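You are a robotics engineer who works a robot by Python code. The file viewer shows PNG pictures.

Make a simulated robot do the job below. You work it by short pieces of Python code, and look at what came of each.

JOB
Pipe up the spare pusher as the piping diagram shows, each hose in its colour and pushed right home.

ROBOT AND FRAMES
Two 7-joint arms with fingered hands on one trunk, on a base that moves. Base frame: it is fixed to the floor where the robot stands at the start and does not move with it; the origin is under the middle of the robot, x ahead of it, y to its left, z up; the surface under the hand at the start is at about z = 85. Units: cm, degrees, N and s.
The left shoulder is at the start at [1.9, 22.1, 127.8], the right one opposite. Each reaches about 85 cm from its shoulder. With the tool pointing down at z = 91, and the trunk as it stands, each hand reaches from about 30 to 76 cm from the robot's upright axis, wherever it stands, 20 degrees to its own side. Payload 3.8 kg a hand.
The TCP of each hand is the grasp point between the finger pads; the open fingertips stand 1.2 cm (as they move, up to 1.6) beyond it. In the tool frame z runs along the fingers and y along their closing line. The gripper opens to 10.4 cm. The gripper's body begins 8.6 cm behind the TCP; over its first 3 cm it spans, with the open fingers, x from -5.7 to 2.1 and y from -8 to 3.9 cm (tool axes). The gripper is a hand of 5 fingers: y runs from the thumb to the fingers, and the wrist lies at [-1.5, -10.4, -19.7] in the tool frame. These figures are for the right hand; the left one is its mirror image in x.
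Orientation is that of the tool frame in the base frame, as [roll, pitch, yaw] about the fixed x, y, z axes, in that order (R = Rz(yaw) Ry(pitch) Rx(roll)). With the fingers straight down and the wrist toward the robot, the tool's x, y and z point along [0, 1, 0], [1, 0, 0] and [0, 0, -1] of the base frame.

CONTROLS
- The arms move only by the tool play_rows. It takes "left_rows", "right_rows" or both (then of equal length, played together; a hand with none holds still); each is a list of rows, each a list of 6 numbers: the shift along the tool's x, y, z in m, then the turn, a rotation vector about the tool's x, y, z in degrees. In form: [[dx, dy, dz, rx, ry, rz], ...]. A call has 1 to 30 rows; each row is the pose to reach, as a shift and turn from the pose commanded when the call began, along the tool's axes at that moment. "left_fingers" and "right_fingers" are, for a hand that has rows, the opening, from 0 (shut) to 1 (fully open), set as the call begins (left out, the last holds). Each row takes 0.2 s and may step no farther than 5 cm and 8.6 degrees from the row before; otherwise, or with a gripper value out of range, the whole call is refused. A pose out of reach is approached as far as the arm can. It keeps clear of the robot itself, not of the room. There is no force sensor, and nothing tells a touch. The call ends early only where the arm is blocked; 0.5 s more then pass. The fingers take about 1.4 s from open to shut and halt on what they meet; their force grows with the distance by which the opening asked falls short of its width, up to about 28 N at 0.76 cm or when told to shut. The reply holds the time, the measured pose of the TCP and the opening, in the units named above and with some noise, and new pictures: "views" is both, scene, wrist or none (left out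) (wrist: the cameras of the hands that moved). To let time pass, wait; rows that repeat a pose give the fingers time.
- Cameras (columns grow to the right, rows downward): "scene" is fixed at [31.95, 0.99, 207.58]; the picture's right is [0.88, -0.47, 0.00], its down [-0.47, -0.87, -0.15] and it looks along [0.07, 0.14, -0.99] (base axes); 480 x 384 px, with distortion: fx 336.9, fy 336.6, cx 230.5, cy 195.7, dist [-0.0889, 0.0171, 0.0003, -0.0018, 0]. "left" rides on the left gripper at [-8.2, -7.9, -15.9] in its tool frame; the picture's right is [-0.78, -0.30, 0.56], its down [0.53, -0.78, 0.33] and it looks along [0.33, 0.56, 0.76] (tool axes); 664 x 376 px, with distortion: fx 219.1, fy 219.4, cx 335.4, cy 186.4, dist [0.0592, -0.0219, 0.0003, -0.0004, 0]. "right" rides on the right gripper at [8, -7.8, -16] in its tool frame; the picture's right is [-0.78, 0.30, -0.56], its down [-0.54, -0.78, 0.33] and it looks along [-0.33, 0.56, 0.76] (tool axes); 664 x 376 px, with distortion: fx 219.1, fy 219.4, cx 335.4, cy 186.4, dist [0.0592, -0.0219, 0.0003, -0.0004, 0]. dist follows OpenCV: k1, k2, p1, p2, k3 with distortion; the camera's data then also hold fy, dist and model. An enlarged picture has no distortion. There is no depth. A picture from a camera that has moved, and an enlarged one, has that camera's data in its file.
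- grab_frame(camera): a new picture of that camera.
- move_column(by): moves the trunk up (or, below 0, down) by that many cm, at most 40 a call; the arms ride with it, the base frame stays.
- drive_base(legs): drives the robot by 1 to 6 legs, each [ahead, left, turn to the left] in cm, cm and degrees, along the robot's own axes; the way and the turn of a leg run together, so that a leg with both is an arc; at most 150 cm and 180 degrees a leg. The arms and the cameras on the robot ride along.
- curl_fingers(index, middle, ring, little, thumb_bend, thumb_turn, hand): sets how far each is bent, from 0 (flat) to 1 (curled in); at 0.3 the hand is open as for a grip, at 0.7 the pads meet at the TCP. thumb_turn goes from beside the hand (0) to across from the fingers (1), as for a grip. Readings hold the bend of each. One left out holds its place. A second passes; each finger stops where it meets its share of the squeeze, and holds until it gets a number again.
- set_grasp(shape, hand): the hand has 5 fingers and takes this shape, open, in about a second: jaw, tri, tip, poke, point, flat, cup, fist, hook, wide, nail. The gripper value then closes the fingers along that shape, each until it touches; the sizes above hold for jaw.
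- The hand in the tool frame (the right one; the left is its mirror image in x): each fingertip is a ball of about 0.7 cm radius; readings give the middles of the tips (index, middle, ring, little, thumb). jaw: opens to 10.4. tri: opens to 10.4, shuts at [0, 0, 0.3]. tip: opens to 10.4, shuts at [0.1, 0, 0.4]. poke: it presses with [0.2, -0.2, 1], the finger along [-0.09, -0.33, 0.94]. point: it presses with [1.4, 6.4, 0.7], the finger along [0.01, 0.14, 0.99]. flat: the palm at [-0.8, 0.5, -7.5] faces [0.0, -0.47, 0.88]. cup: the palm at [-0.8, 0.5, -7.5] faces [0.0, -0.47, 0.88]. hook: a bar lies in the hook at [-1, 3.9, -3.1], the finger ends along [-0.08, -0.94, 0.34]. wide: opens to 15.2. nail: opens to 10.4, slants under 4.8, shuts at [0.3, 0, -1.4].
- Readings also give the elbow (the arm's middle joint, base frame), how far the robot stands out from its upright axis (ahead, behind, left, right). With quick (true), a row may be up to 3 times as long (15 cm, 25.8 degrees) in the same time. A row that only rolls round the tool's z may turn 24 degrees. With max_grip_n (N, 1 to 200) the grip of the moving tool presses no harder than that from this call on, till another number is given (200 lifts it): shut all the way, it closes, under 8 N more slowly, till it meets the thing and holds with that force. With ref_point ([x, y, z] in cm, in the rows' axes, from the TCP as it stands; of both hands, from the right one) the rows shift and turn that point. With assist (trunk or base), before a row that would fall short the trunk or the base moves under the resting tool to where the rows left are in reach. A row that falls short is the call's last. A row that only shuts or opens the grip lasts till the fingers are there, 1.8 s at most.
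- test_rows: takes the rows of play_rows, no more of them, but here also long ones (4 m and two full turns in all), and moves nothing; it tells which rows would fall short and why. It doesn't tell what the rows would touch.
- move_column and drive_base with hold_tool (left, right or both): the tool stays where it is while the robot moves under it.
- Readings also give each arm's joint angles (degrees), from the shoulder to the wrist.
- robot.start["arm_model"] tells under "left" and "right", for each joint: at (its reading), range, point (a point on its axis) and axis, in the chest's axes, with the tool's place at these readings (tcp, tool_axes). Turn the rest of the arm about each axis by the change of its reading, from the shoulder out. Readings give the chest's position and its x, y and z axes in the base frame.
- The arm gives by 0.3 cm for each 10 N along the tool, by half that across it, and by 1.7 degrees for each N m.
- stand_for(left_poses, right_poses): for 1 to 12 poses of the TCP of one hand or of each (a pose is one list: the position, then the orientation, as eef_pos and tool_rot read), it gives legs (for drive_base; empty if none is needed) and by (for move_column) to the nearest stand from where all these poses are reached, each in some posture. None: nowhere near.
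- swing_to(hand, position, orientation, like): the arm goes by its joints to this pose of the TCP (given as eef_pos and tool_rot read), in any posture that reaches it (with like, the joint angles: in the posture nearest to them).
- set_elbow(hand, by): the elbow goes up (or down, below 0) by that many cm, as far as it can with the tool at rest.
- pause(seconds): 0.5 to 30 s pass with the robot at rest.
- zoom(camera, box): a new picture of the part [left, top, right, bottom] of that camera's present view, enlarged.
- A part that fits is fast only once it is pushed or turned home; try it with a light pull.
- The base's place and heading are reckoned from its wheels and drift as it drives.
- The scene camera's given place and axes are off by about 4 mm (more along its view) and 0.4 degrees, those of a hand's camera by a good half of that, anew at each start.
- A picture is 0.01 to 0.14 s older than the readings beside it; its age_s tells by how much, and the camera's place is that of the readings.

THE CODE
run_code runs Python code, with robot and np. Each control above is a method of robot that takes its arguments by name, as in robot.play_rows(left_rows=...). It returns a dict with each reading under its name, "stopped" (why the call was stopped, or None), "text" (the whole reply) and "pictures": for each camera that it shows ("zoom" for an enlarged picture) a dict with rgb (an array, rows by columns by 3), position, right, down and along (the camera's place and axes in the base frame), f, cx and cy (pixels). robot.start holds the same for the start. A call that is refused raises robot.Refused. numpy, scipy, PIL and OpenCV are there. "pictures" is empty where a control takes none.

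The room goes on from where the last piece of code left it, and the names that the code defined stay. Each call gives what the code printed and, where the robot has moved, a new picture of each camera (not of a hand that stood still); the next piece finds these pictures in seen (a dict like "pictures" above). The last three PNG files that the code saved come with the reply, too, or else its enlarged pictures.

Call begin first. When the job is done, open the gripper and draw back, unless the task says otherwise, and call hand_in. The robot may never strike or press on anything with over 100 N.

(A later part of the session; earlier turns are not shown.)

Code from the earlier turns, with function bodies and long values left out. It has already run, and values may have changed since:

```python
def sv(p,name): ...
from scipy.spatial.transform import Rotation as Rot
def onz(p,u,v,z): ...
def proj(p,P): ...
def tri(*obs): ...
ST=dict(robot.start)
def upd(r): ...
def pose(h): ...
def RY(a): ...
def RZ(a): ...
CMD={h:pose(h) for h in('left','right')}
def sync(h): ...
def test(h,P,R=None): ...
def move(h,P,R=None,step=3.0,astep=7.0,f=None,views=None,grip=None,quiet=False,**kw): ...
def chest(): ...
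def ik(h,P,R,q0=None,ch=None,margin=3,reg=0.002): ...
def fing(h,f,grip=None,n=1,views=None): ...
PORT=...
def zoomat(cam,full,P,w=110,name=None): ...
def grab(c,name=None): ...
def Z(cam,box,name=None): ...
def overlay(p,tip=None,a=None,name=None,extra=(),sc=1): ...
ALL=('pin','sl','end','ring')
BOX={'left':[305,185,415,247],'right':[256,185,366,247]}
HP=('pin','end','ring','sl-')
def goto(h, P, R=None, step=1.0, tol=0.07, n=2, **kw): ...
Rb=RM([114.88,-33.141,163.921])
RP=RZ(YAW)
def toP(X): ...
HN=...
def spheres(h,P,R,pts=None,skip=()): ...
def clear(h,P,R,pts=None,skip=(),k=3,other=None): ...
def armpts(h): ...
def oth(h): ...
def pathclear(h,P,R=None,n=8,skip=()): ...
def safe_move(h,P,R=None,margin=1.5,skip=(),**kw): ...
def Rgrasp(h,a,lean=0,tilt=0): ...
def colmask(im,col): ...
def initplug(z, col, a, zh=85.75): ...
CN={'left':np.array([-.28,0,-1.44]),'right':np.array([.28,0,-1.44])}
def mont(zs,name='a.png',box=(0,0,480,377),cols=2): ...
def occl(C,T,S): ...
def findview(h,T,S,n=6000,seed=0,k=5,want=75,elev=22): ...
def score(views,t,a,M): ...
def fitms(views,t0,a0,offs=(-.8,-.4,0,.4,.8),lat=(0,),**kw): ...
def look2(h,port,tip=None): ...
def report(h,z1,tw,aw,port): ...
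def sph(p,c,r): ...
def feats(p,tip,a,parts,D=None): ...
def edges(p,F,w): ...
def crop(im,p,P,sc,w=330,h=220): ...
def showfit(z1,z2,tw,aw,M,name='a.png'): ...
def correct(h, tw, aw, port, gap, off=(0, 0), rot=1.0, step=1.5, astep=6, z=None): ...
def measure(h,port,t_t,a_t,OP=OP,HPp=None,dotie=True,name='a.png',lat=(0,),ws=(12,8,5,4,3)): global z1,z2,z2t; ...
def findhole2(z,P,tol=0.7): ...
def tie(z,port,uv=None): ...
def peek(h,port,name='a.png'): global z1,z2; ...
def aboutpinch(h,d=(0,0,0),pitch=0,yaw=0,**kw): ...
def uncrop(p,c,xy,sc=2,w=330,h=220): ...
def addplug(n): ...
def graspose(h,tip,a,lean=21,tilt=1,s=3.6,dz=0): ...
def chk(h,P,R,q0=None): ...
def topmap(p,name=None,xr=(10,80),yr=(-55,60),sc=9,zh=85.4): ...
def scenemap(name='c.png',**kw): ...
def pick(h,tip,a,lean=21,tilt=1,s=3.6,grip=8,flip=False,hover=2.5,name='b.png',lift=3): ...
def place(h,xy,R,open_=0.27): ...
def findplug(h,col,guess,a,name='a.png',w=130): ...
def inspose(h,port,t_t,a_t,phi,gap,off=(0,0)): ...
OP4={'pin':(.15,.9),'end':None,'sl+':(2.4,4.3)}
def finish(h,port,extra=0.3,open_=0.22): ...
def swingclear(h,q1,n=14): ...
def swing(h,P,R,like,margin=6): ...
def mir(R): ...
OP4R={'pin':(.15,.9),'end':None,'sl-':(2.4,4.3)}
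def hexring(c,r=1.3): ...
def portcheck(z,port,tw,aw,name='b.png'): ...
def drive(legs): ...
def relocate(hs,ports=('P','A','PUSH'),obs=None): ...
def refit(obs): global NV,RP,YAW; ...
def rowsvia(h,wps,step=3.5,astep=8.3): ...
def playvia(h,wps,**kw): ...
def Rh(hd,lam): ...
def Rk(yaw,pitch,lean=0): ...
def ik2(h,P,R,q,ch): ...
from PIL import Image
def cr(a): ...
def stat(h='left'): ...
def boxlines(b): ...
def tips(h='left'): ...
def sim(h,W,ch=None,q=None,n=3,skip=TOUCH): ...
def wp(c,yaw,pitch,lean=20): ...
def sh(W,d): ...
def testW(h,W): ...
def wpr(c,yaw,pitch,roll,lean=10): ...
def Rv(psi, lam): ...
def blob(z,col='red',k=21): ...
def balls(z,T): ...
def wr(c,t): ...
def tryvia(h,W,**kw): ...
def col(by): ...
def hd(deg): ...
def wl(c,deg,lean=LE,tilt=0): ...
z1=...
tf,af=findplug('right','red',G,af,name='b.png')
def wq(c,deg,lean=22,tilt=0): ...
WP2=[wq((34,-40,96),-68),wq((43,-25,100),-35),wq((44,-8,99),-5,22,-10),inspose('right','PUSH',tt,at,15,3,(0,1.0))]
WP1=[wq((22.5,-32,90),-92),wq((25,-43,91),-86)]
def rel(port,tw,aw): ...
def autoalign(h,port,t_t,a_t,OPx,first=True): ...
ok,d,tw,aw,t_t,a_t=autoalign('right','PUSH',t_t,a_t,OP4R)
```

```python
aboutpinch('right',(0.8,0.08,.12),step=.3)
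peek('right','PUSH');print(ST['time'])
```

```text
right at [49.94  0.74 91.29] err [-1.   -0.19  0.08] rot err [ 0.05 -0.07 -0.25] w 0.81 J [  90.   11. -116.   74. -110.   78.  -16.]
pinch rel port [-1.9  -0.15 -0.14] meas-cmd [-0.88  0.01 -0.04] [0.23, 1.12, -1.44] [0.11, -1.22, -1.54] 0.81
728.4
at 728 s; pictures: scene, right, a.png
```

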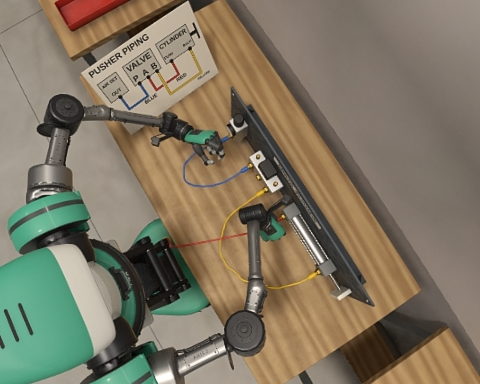

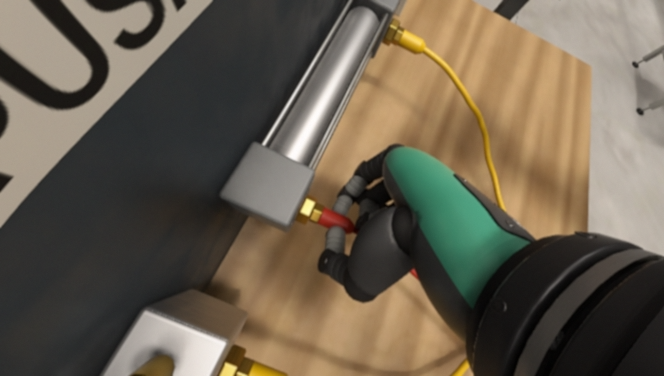

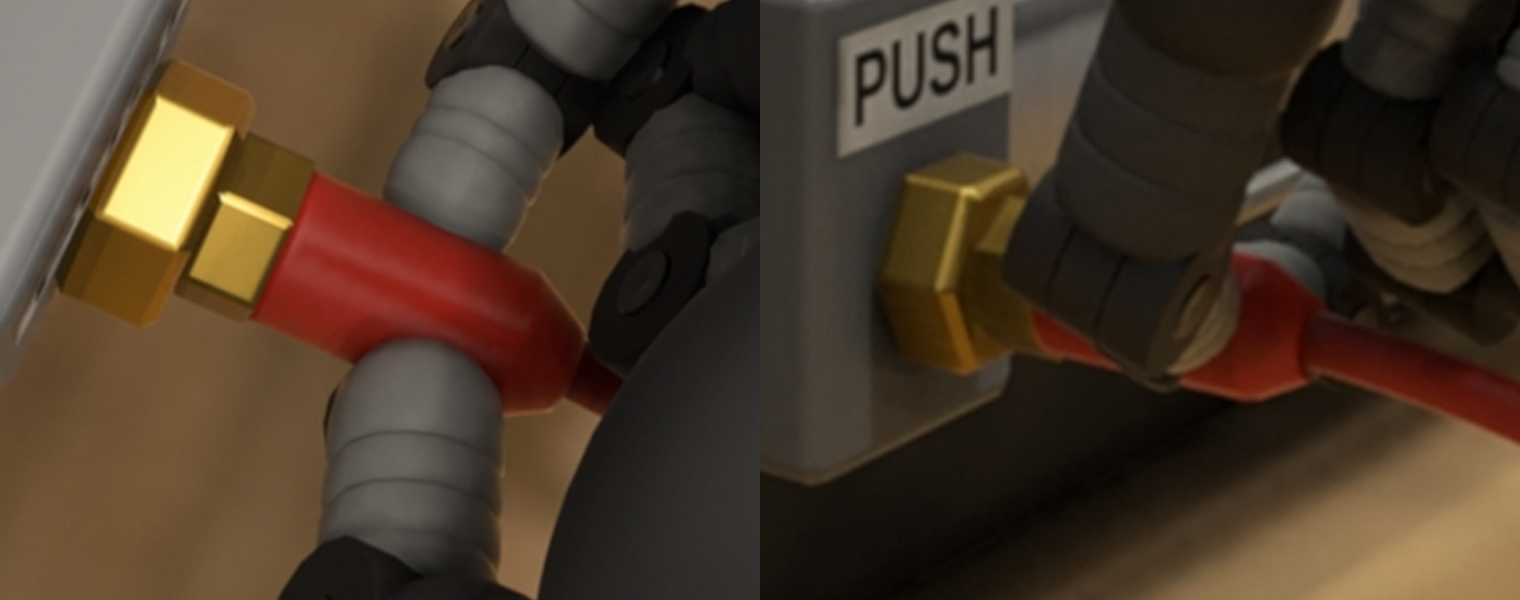

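```python
h='right';port='PUSH'
aboutpinch(h,(.2,0,0),step=.15)
e=((CMD[h][0]-pose(h)[0])@RP);peek(h,port,'c.png')
aboutpinch(h,(-e[0],0,-.5*e[2]),step=.5,quiet=True)
aboutpinch(h,(-0.5,0,0),step=.25)
peek(h,port,'b.png')
aboutpinch(h,(0.3,0,0),step=.3,quiet=True)
```

```text
right at [50.09  0.85 91.24] err [-1.05 -0.09  0.03] rot err [ 0.05 -0.07 -0.25] w 0.8 J [  90.   11. -116.   74. -110.   78.  -16.]
pinch rel port [-1.81 -0.1  -0.17] meas-cmd [-1.    0.06 -0.07] [0.23, 1.12, -1.44] [0.09, -1.2, -1.58] 0.8
right at [49.8   0.78 91.23] err [ 0.21 -0.07  0.  ] rot err [ 0.05 -0.07  0.15] w 0.76 J [  91.   12. -116.   76. -110.   78.  -15.]
pinch rel port [-2.18 -0.18 -0.07] meas-cmd [ 0.19 -0.02  0.02] [0.32, 1.07, -1.31] [0.23, -1.29, -1.54] 0.76
at 731 s; pictures: scene, c.png, b.png
```

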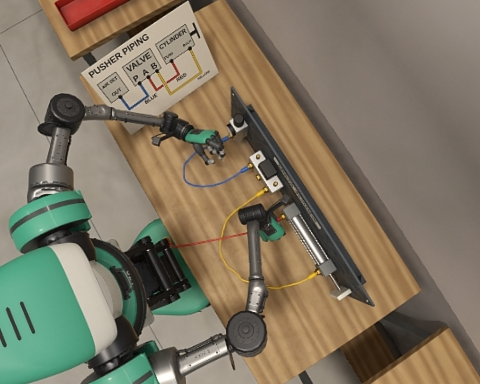

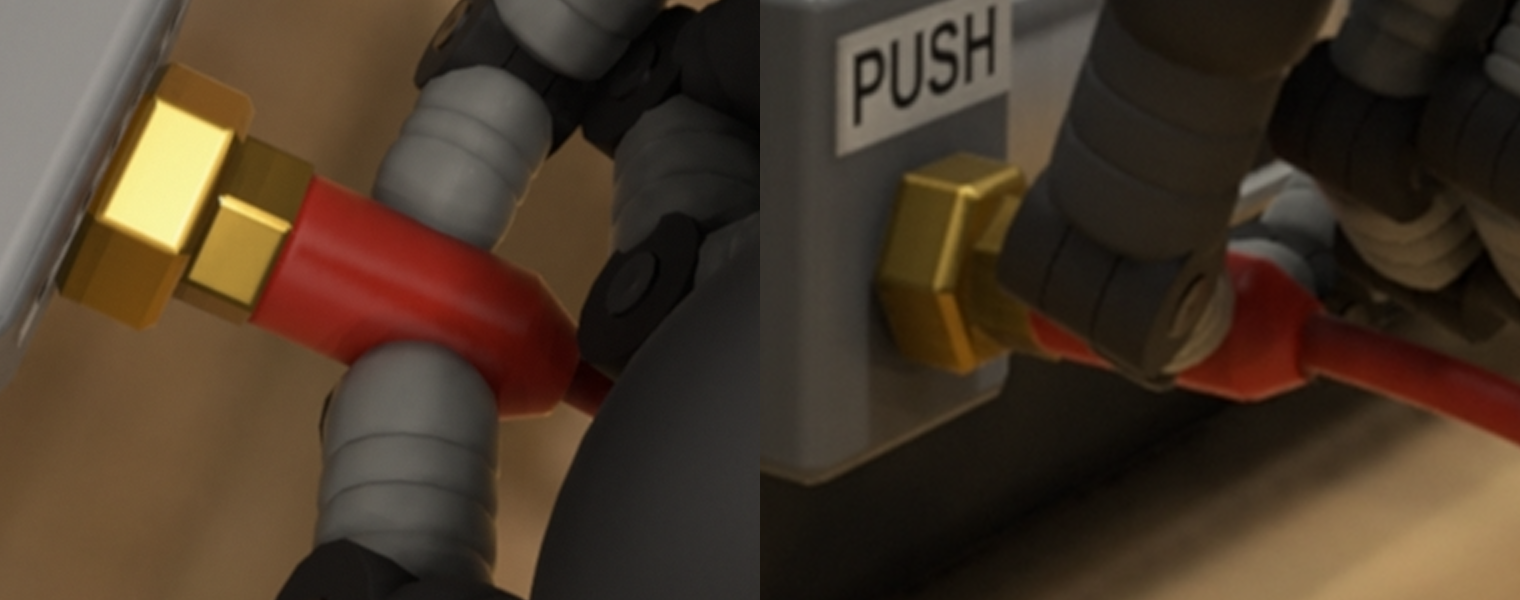

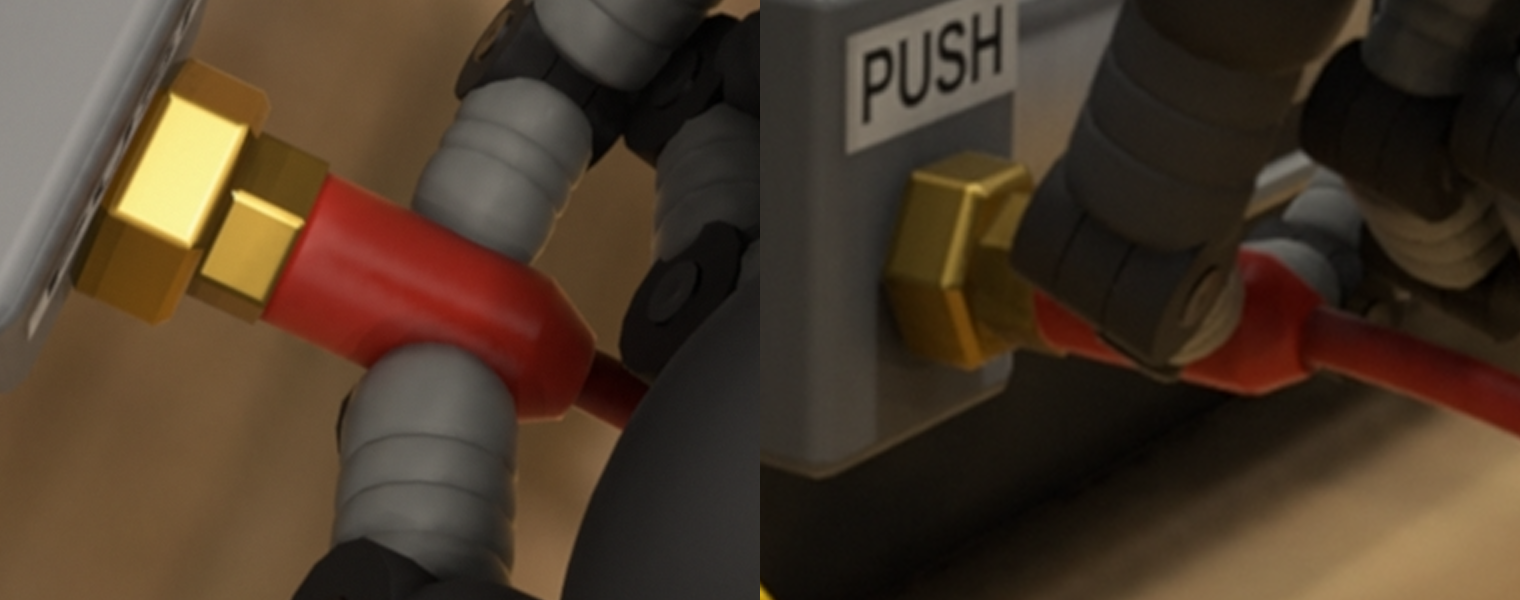

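```python
fing('right',0.22,grip=200);upd(robot.curl_fingers(hand='right',middle=1.0,ring=1.0,little=1.0))
aboutpinch('right',(-.6,.7,2.6),step=1);aboutpinch('right',(-2,0,4),step=2);addplug('PUSH')
Rq2=Rgrasp('right',hd(-80),10,0)
print(safe_move('right',[26,-8,100],Rq2,margin=3))
sv(grab('left'),'b.png');scenemap('c.png')
```

```text
right w 2.38 bend [0.71, 0.93, 0.96, 0.97, 0.5, 1.0] tips [[0.21, 1.86, -1.44], [-0.75, -0.26, -4.75], [-2.44, -0.72, -5.58], [-3.6, -0.93, -6.23], [0.18, -1.97, -1.44]]
right at [49.37  1.7  93.9 ] err [0.12 0.17 0.07] rot err [ 0.14 -0.07  0.18] w 2.37 J [  93.   12. -114.   79. -109.   81.  -14.]
right at [47.31  1.31 98.08] err [ 0.06 -0.1   0.25] rot err [ 0.05 -0.07  0.15] w 2.37 J [  98.   16. -112.   88. -107.   85.  -12.]
right at [ 26.31  -7.97 100.02] err [0.31 0.03 0.02] rot err [-0.2  -0.03 -0.1 ] w 2.37 J [  97.   32. -109.  104.  -62.  100.   62.]
True
at 739 s; pictures: scene, right, b.png, c.png
```

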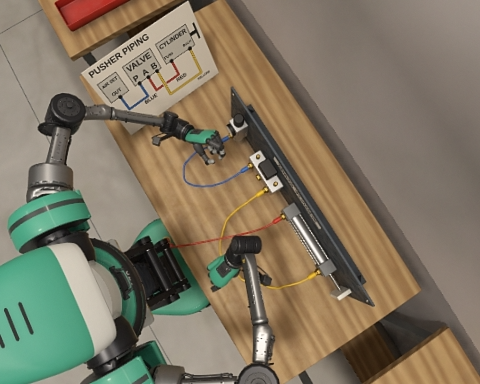

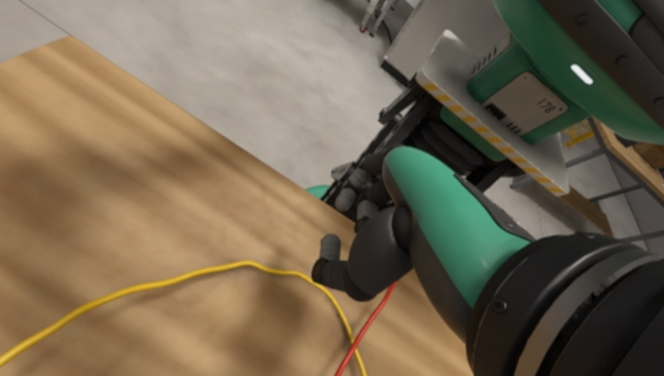

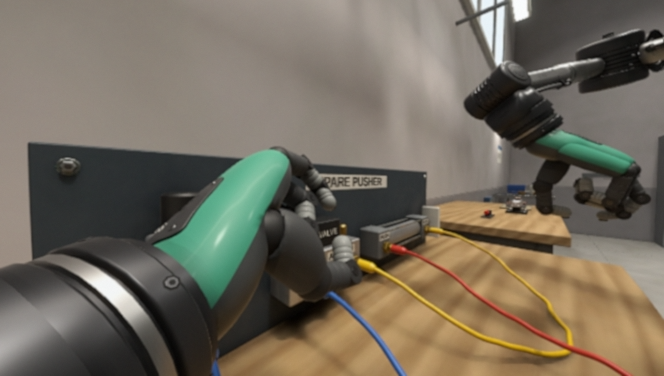

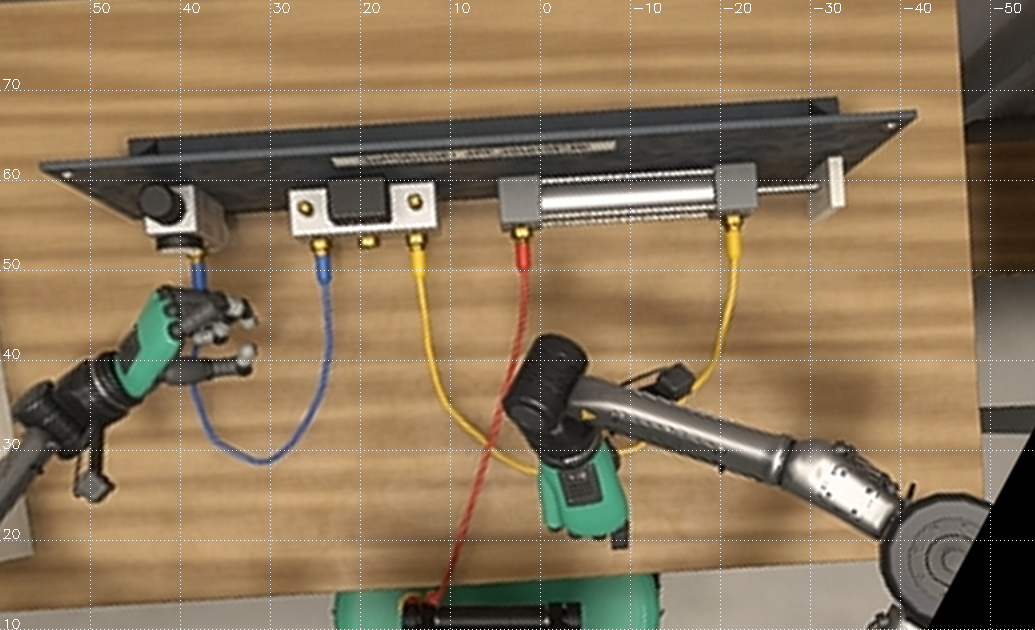

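```python
sv(Z('scene',[130,215,210,275]),'a.png')
Rq3=Rgrasp('right',hd(-85),10,0)
print(safe_move('right',[19,8,99],Rq3,margin=3))
sv(Z('right',[200,100,560,376]),'b.png')
```

```text
right at [19.26  7.67 99.12] err [ 0.26 -0.33  0.12] rot err [-0.   0.   0.2] w 2.37 J [  91.    8. -104.   97.  -57.   90.   83.]
True
at 741 s; pictures: scene, right, a.png, b.png
```

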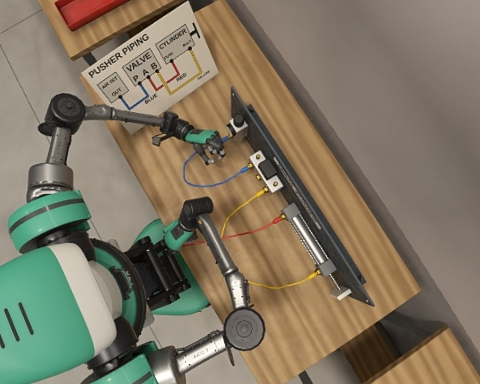

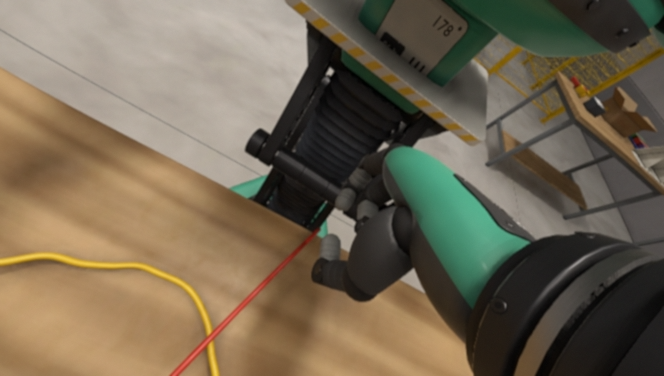

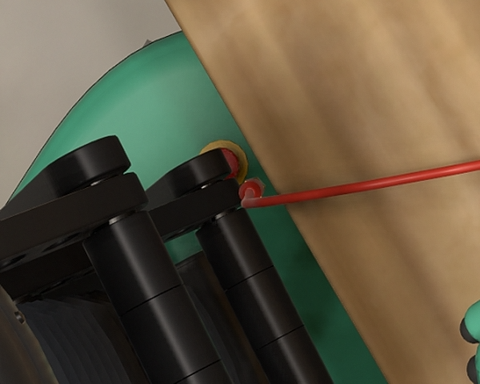

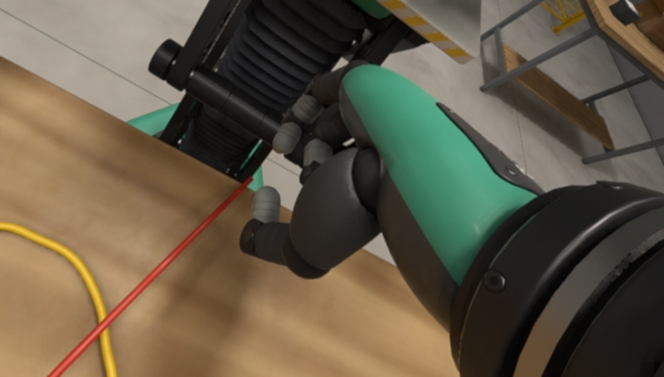

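```python
safe_move('right',[26,-14,103],Rq2,margin=3)
safe_move('left',[38,28,110],None,margin=3)
r=drive([[-28,0,0]]);print(r.get('stopped'))
fs=grab('scene');zs=Z('scene',[135,215,215,275]);sv(zs,'a.png')
print(pose('left')[0],pose('right')[0])
```

```text
right at [ 26.04 -13.94 103.09] err [0.04 0.06 0.09] rot err [-0.05 -0.31 -0.05] w 2.37 J [ 101.   44. -109.  110.  -63.  105.   58.]
left at [ 37.78  28.07 110.09] err [-0.22  0.07  0.09] rot err [0.03 0.19 0.06] w 2.61 J [  71.   84. -100.  103.   31.   54.   76.]
[-33.28, 6.08, -0.4] [-35.35, 6.17, 127.52] [47.9, 36.7, 56.9, 47.5]
None
[ 10.06  28.29 110.18] [ -1.85 -13.74 103.2 ]
at 748 s; pictures: scene, right, left, a.png
```

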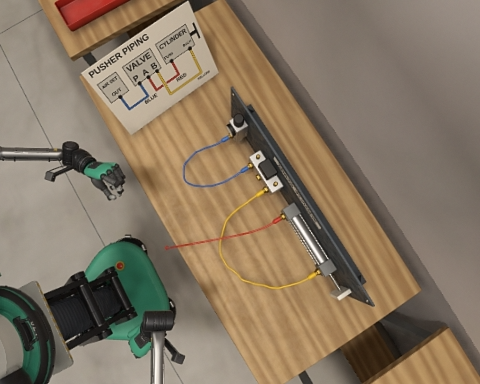

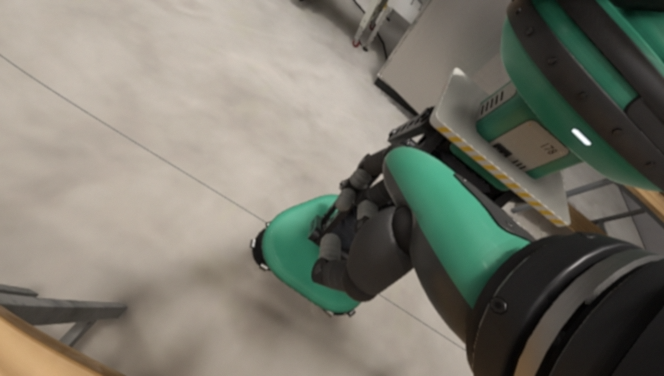

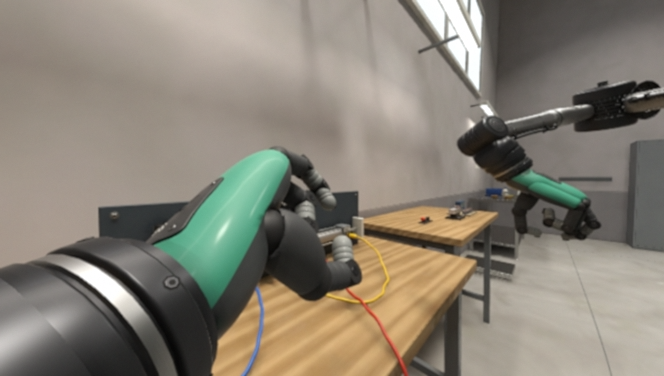

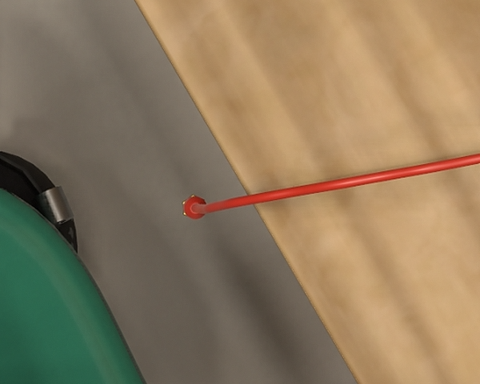

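```python
print([onz(zs,194,207,z).round(1) for z in(66,70,74,78)])
P=np.array([-1,28,90.])
t=test('left',P);print(t[:200])
if t.startswith('every'): move('left',P,step=3)
fl=grab('left');zl=zoomat('left',fl,onz(zs,194,207,72),w=160);sv(zl,'a.png')
```

```text
[array([ 8.6, 13.4, 66. ]), array([ 9.3, 13.1, 70. ]), array([ 9.9, 12.7, 74. ]), array([10.6, 12.4, 78. ])]
every row is in reach
left fingertips at the last pose, as now bent (base frame): [[0.0, 28.8, 92.0], [-1.4, 33.7, 90.8], [-0.5, 34.7, 89.9], [0.4, 35.5, 89.6], [-2.6, 29.6, 88.9]]
left at [-0.7  28.08 89.93] err [ 0.3   0.08 -0.07] rot err [-0.12  0.06  0.05] w 2.61 J [  47.   69. -111.   85.   40.   75.   46.]
at 751 s; pictures: scene, left, a.png
```

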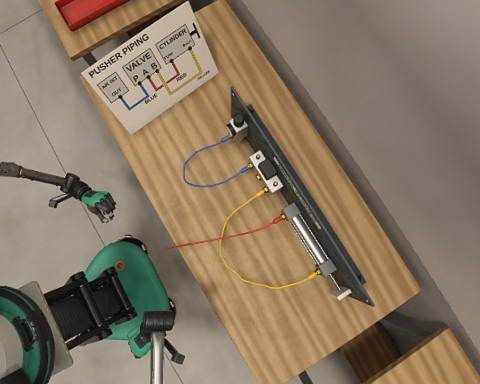

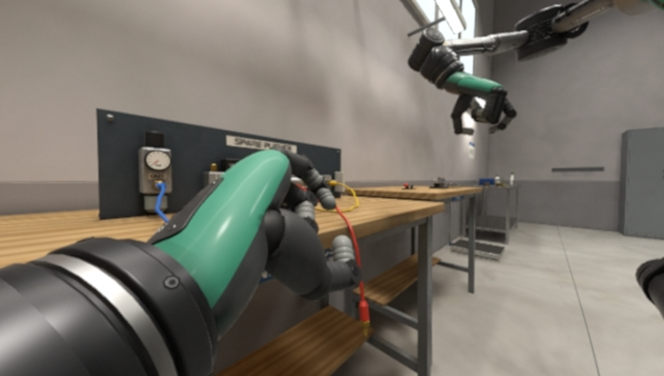

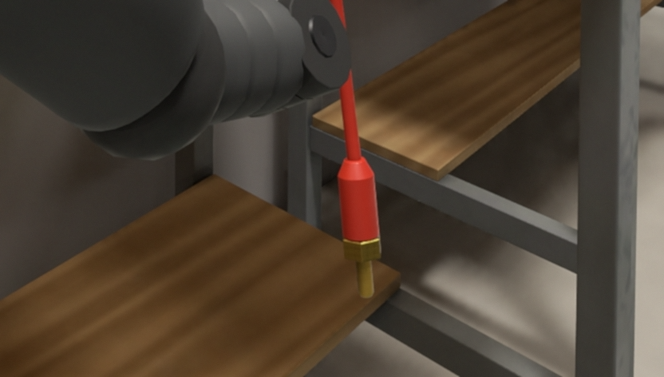

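```python
XF,e=tri((zl,359,205),(zs,194,207));print(XF,e)
def Rd(psi,lam): # left hand, index down; fingers along azimuth psi, pitched down by lam
    return RZ(psi)@RY(lam)@np.c_[[0,0,1.],[0,-1.,0],[1.,0,0]]
c,Rc=chest()
for dz in(0,-12):
  ch=(c+[2*(dz<0),0,dz],Rc)
  for psi in(-50,-25,0,25):
    R_=Rd(psi,22);P_=XF-R_@CN['left']
    res=[]
    for like in([40,40,-100,70,-30,50,100],[40,40,-100,70,40,60,60],[40,40,-100,70,100,-40,-90]):
        q,e,pts=ik('left',P_,R_,like,ch);res.append((q.round().astype(int).tolist(),round(float(e),1)))
    print(dz,psi,res)
```

```text
[ 9.14 12.63 71.57] [0.48 0.48]
0 -50 [([34, 23, -71, 37, -30, 64, -28], 0.0), ([45, 23, -104, 37, 3, 62, -38], 0.0), ([11, 18, -23, 70, 90, -67, -169], 7.3)]
0 -25 [([12, 27, -47, 63, -38, 37, -23], 0.0), ([27, 34, -77, 63, 4, 33, -45], 0.0), ([50, 31, -119, 63, 55, 42, -70], 0.0)]
0 0 [([36, 33, -101, 73, -90, -38, 71], 0.0), ([-2, 20, -37, 73, -14, 15, -50], 0.0), ([27, 34, -88, 73, 80, 32, -108], 0.0)]
0 25 [([28, 25, -93, 73, -64, -54, 49], 0.0), ([20, 25, -81, 73, -71, -48, 46], 0.0), ([16, 24, -74, 73, 105, 45, -136], 0.0)]
-12 -50 [([29, 46, -64, 83, -40, 49, -7], 0.0), ([50, 49, -94, 83, -13, 43, -22], 0.0), ([3, 17, -11, 85, 90, -78, -169], 0.7)]
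-12 -25 [([6, 45, -46, 99, -52, 22, 3], 0.0), ([23, 52, -68, 99, -11, 16, -27], 0.0), ([0, 40, -36, 99, 115, -28, -169], 0.0)]
-12 0 [([36, 51, -92, 107, -67, -32, 41], 0.0), ([-3, 39, -45, 107, -53, -8, 2], 0.0), ([34, 51, -90, 107, 113, 31, -140], 0.0)]
-12 25 [([32, 39, -92, 106, -50, -62, 29], 0.0), ([32, 39, -92, 106, -50, -62, 29], 0.0), ([-29, -14, -12, 106, 32, -8, -129], 0.0)]
at 751 s; pictures: none, as the robot has not moved
```

```python
sync('right')
ok=swing('right',[8,-14,108],Rb,[66,72,-93,101,27,49,78])
if ok and test('right',[7,-13,88],Rb).startswith('every'): move('right',[7,-13,88],Rb)
RD=Rd(-35,22);PD=XF-RD@CN['left']
Wp=[(PD-12*RD[:,2]+[0,0,1],RD)]
rows=rowsvia('left',Wp,step=3,astep=7);t=robot.test_rows(left_rows=rows)['text'];print(len(rows),t[:300])
q,e,pts=ik('left',*Wp[0]);print(q.round(),e)
```

```text
swing [ 64.  79. -95. 100.  25.  58.  78.] 0.0 (16.4, 'wrist', 'table', np.float64(1.0))
right [  8.09 -13.91 107.99] [65.0, 79.3, -95.5, 100.2, 25.3, 58.2, 78.1]
right at [  7.31 -13.04  88.32] err [ 0.31 -0.04  0.32] rot err [ 0.13 -0.08 -0.02] w 2.33 J [ 45.  53. -97.  64.  29.  75.  63.]
17 every row is in reach
left fingertips at the last pose, as now bent (base frame): [[-1.0, 17.3, 77.0], [-2.3, 21.5, 79.7], [-2.1, 21.7, 81.3], [-2.2, 21.6, 82.5], [1.3, 20.7, 77.0]]
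[ 33.  58. -92.  88.  10.  37. -51.] 0.0016545355005470413
at 755 s; pictures: scene, right
```

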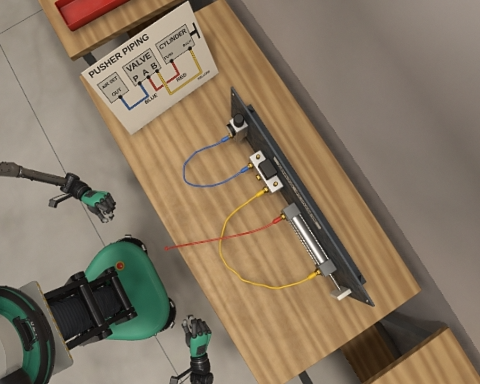

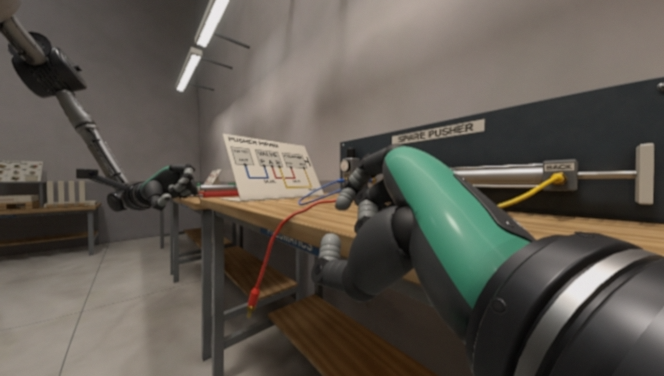

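```python
playvia('left',Wp,step=3,astep=7)
fing('left',0.33,grip=200);upd(robot.curl_fingers(hand='left',middle=1.0,ring=1.0,little=1.0))
zl=zoomat('left',grab('left'),XF,w=110);zr=zoomat('right',grab('right'),XF,w=110)
bl,br=blob(zl)[0],blob(zr)[0];XF,e=tri((zl,*bl),(zr,*br));print(XF,e)
af=np.array([0.02,0,-1.]);af/=np.linalg.norm(af)
tf,af,M=fitms([(zl,ALL),(zr,ALL)],XF+3.3*af,af,offs=(-.4,0,.4),lat=(-.2,0,.2),ws=(20,14,8,5,4),prior=(1,10))
Image.fromarray(np.hstack([overlay(zl,tf,af),overlay(zr,tf,af)])).save('a.png')
```

```text
left [ 0.03  0.   -0.07] [ 38.  57. -99.  88.  16.  37. -55.]
left w 3.41 bend [0.69, 0.93, 0.95, 0.96, 0.5, 1.0] tips [[-0.19, 2.42, -1.47], [0.92, -0.44, -4.75], [2.47, -0.71, -5.65], [3.68, -0.74, -6.26], [-0.22, -2.45, -1.48]]
[ 9.12 12.2  71.35] [0.02 0.02]
fit tip [ 8.46 12.46 68.12] a [-0.2   0.09 -0.98] score 65 of 100
at 761 s; pictures: scene, left, a.png
```

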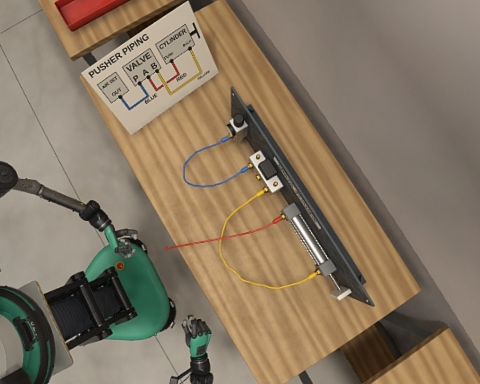

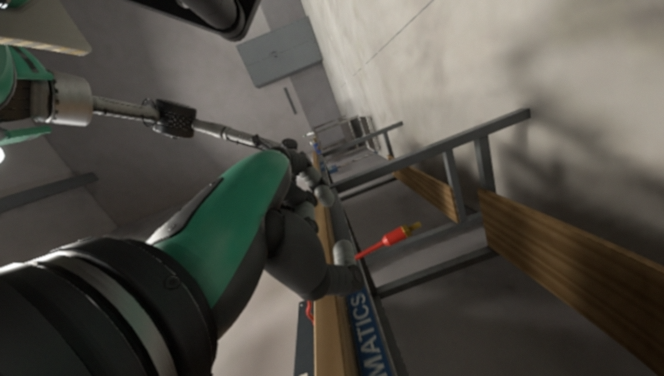

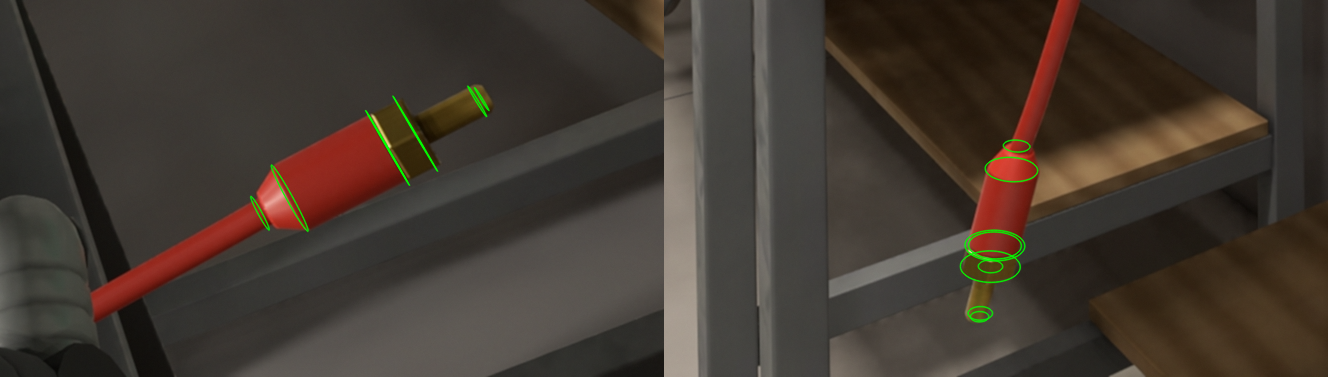

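```python
def Rair(a,psi,lam):
    x=-np.array(a);z=hd(psi);z=z-(z@x)*x;z/=np.linalg.norm(z);return np.c_[x,np.cross(z,x),z]@RY(-lam)
RD=Rair(af,-32,25);print('plug in tool',RD.T@af, 'like', Rgrasp('left',[1,0,0],25,0).T@[1,0,0])
G=tf-3.9*af;PD=G-RD@CN['left']
def wn(c,deg,lean=25,tilt=0):
    R=Rgrasp('left',hd(deg),lean,tilt);return (np.array(c,float)-R@CN['left'],R)
RE=Rgrasp('left',hd(110),25,0);w=Rot.from_matrix(RE@RD.T).as_rotvec();print(np.degrees(np.linalg.norm(w)))
def wd(c,t):
    R=Rot.from_rotvec(w*t).as_matrix()@RD;return (np.array(c,float)-R@CN['left'],R)
WU=[wd((4,15,80),.25),wd((4,18,90),.55),wd((10,23,96),.85),wd((18,30,96),1)]
for W in WU: print((W[0]+W[1]@CN['left']).round(),'dist to PUSH %.0f'%np.linalg.norm(W[0]-PORT['PUSH']),'tip dir',(W[1]@RD.T@af).round(2))
testW('left',[(PD,RD)]+WU);sim('left',[(PD,RD)]+WU,skip=HN)if False else None
q=np.array(ST['left_joint angles'])
for P,R in [(PD,RD)]+WU:
    q,e,pts=ik('left',P,R,q,reg=.005);C,r,nm=spheres('left',P,R,pts);d=np.linalg.norm(np.maximum(np.c_[15.3-C[:,0],np.maximum(C[:,2]-85,76-C[:,2])],0),axis=1)-r;print(q.round(),round(e,2),'table',d.min().round(1),nm[d.argmin()])
```

```text
plug in tool [-0.91  0.    0.42] like [-0.91  0.    0.42]
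85.80507918805579
[ 4. 15. 80.] dist to PUSH 51 tip dir [-0.36  0.38 -0.85]
[ 4. 18. 90.] dist to PUSH 50 tip dir [-0.45  0.69 -0.57]
[10. 23. 96.] dist to PUSH 47 tip dir [-0.41  0.89 -0.2 ]
[18. 30. 96.] dist to PUSH 45 tip dir [-0.34  0.94  0.  ]
5 left hand would fall short: row 5 (row 5: joint 6 at its end (1 is at the shoulder); short by 2.0 cm and 2.0 degrees; the last pose is in reach with the trunk moved by -5.0 cm; with assist the robot looks for a place from which the rows are in reach)
[  52.   34. -111.   66.   16.   31.  -29.] 0.01 table 5.1 thI
[  90.   36. -144.   96.   10.   19.   -2.] 0.01 table 8.3 thI
[ 109.   32. -144.   99.  -32.   44.   54.] 0.01 table 9.4 thI
[ 107.   17. -144.   70.  -30.   82.   54.] 0.01 table 10.8 thI
[  85.    3. -144.   16.  -39.  112.   36.] 1.51 table 10.2 idx
at 761 s; pictures: scene
```

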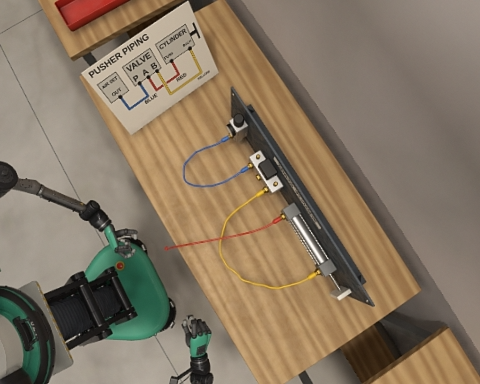

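```python
move('left',PD-4*RD[:,2],RD,step=2,astep=5,quiet=True)
zl=zoomat('left',grab('left'),G,w=130);zr=zoomat('right',grab('right'),G,w=110)
tf2,af2,M=fitms([(zl,('pin','end','ring','sl')),(zr,ALL)],tf,af,offs=(0,),lat=(-.2,0,.2),ws=(14,8,5,4),prior=(.5,5))
tf,af=tf2,af2;G=tf-3.9*af;PD=G-RD@(CN['left']+[0,-.1,-.05])
goto('left',PD,RD,step=.8)
zl=zoomat('left',grab('left'),G,w=130);zr=zoomat('right',grab('right'),G,w=110);T=tips('left')
tf2,af2,M=fitms([(zl,HP),(zr,OP4)],tf,af,offs=(0,),lat=(-.2,0,.2),ws=(12,8,5,4),prior=(.3,4))
p,R=pose('left');print('pinch point in tool',R.T@(tf2-3.9*af2-p),R.T@af2)
Image.fromarray(np.hstack([overlay(zl,tf2,af2,extra=balls(zl,T)),overlay(zr,tf2,af2,extra=balls(zr,T))])).save('a.png')
```

```text
fit tip [ 8.33 12.46 68.19] a [-0.23  0.12 -0.97] score 68 of 100
left at [10.36 11.19 71.35] err [0.06 0.01 0.07] cmd off [0.02 0.08 0.08]
tips [[8.0, 9.85, 72.17], [10.57, 13.98, 71.98]] P [[-43.41, -4.19, 72.17], [-40.6, -0.21, 71.98]]
fit tip [ 8.35 12.56 68.15] a [-0.25  0.14 -0.96] score 45 of 72
pinch point in tool [-0.36 -0.13 -1.38] [-0.94 -0.02  0.35]
at 766 s; pictures: scene, left, a.png
```

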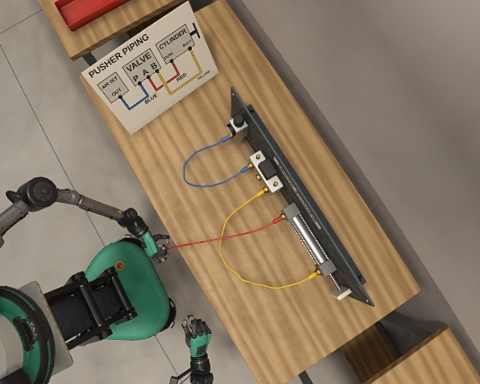

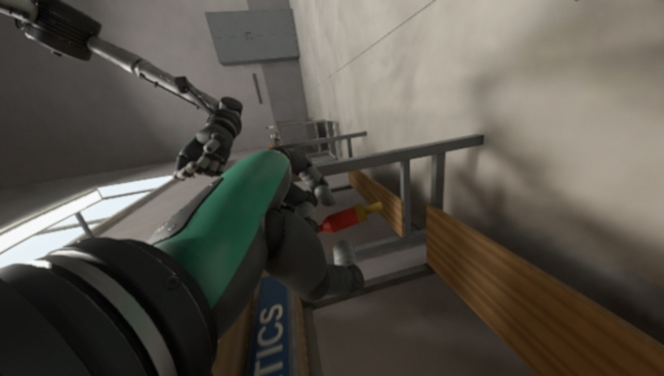

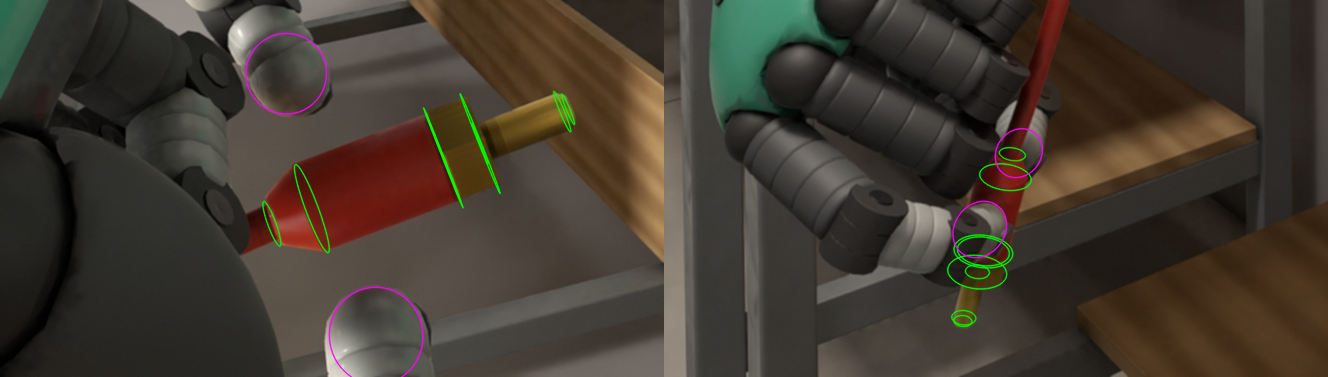

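```python
move('left',CMD['left'][0]+RD@[0,0,.22],RD,step=.3,quiet=True)
fing('left',0.0,grip=17,n=5)
zl=zoomat('left',grab('left'),G,w=130);zr=zoomat('right',grab('right'),G,w=80);T=tips('left')
tf2,af2,M=fitms([(zl,HP),(zr,OP4)],tf2,af2,offs=(0,),lat=(-.2,0,.2),ws=(12,8,5,4),prior=(.3,4))
p,R=pose('left');print('pinch point in tool',R.T@(tf2-3.9*af2-p),R.T@af2);t_t,a_t=R.T@(tf2-p),R.T@af2
Image.fromarray(np.hstack([overlay(zl,tf2,af2,extra=balls(zl,T)),overlay(zr,tf2,af2,extra=balls(zr,T))])).save('a.png');sv(zr,'b.png')
```

```text
left w 0.87 bend [0.74, 0.99, 1.0, 1.0, 0.5, 1.0] tips [[-0.6, 1.0, -1.37], [0.89, -0.48, -5.63], [2.47, -0.7, -6.28], [3.6, -0.72, -6.8], [-0.3, -1.26, -1.56]]
tips [[8.82, 11.06, 71.61], [10.06, 12.96, 71.88]] P [[-42.51, -3.03, 71.61], [-41.17, -1.2, 71.88]]
fit tip [ 8.53 13.1  68.09] a [-0.26  0.32 -0.91] score 39 of 72
pinch point in tool [-0.44 -0.04 -1.28] [-0.96 -0.17  0.24]
at 769 s; pictures: scene, left, a.png, b.png
```

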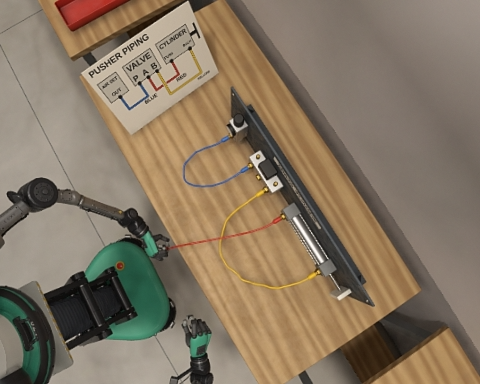

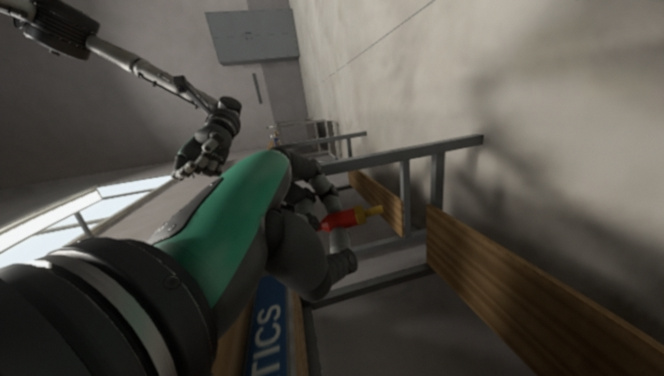

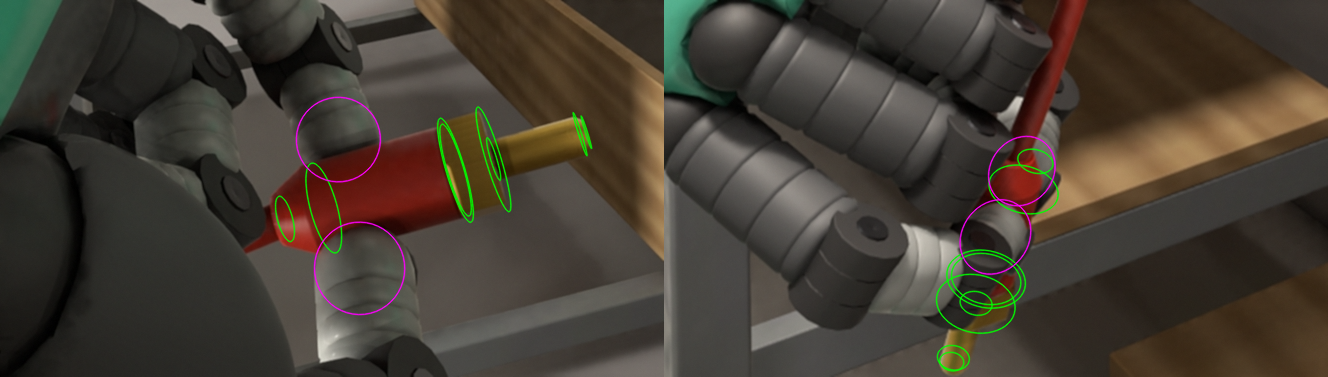

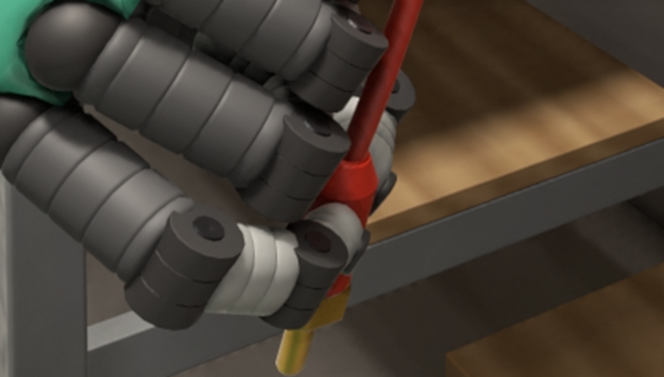

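```python
WU=[wd((6,15,80),.25),wd((5.5,18,90),.55),wd((10,23,97),.85)]
if tryvia('left',WU,step=3.0,astep=8):
    move('right',[9,-12,106],Rb,step=4.5,quiet=True)
    print(ST['left_gripper_width'],ST['time'])
    r=drive([[12,0,0]]);print(r.get('stopped'))
    r=upd(robot.drive_base(legs=[[16.5,0,0]],hold_tool='left'));print(r['stopped'],ST['robot x, y, heading'],pose('left')[0],ST['left_joint angles'],ST['left_gripper_width'],ST['time'])
    sync('left');sync('right');sv(Z('left',BOX['left']),'a.png')
```

```text
left [ 0.19 -0.29  0.09] [ 104.   22. -134.   71.  -38.   86.   60.]
0.82 773.8
[-21.48, 6.04, -0.7] [-23.64, 5.92, 127.35] [60.1, 37.6, 38.9, 55.7]
None
None [-5.05, 5.79, -0.7] [21.94 22.74 95.75] [117.3, 37.1, -141.2, 115.4, -46.2, 66.9, 76.9] 0.82 779.7
at 780 s; pictures: scene, right, left, a.png
```

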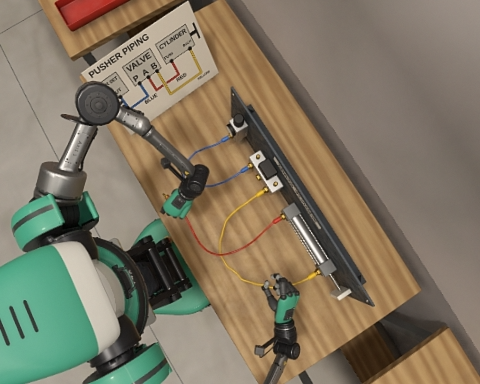

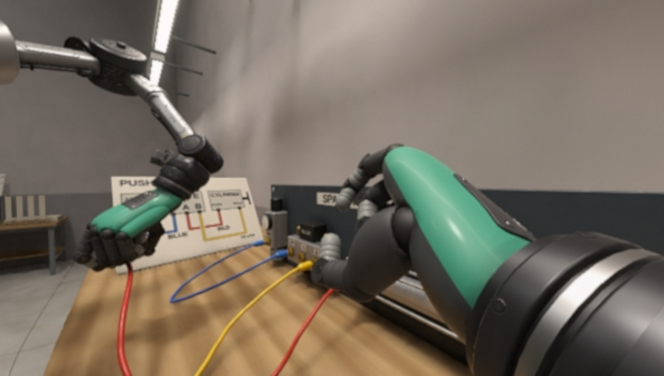

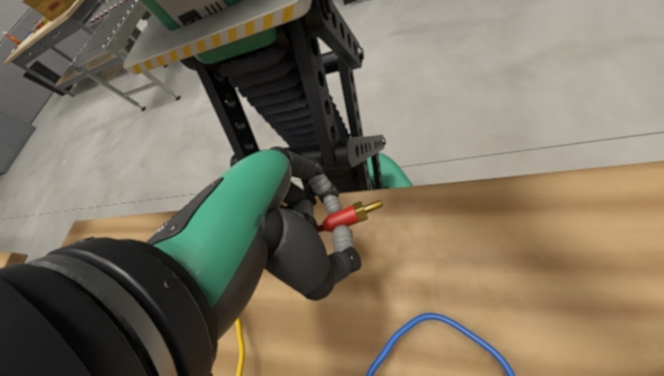

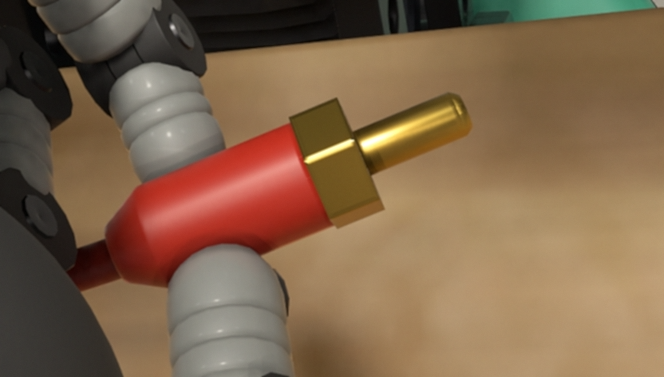

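```python
a_t=np.array([-.94,0,.33]);a_t/=np.linalg.norm(a_t);t_t=CN['left']+3.9*a_t+[-.05,-.12,0]
WA=[wn((26,26,97),75,20),wn((35,22,97.5),38,20),inspose('left','A',t_t,a_t,7,4.0,(0,3))]
if tryvia('left',WA,step=3.2,astep=8):
    move('right',[43.5,-6,104],Rb,step=4,quiet=True)
    z1,z2=look2('left','A');print(findhole2(z1,PORT['A'],1.5),findhole2(z2,PORT['A'],1.5),proj(z1,PORT['A']),proj(z2,PORT['A']))
    Image.fromarray(np.hstack([overlay(z,extra=[hexring(PORT['A'])]) for z in(z1,z2)])).save('a.png');print(ST['time'],ST['left_gripper_width'])
```

```text
left [ 0.04  0.01 -0.06] [ 104.   14. -129.   96. -101.   82.    4.]
(array([347.23, 195.98]), np.float32(0.20917177)) (array([332.88, 188.71]), np.float32(0.3223728)) [338.3  189.35] [330.71 191.25]
784.6 0.83
at 785 s; pictures: scene, right, left, a.png
```

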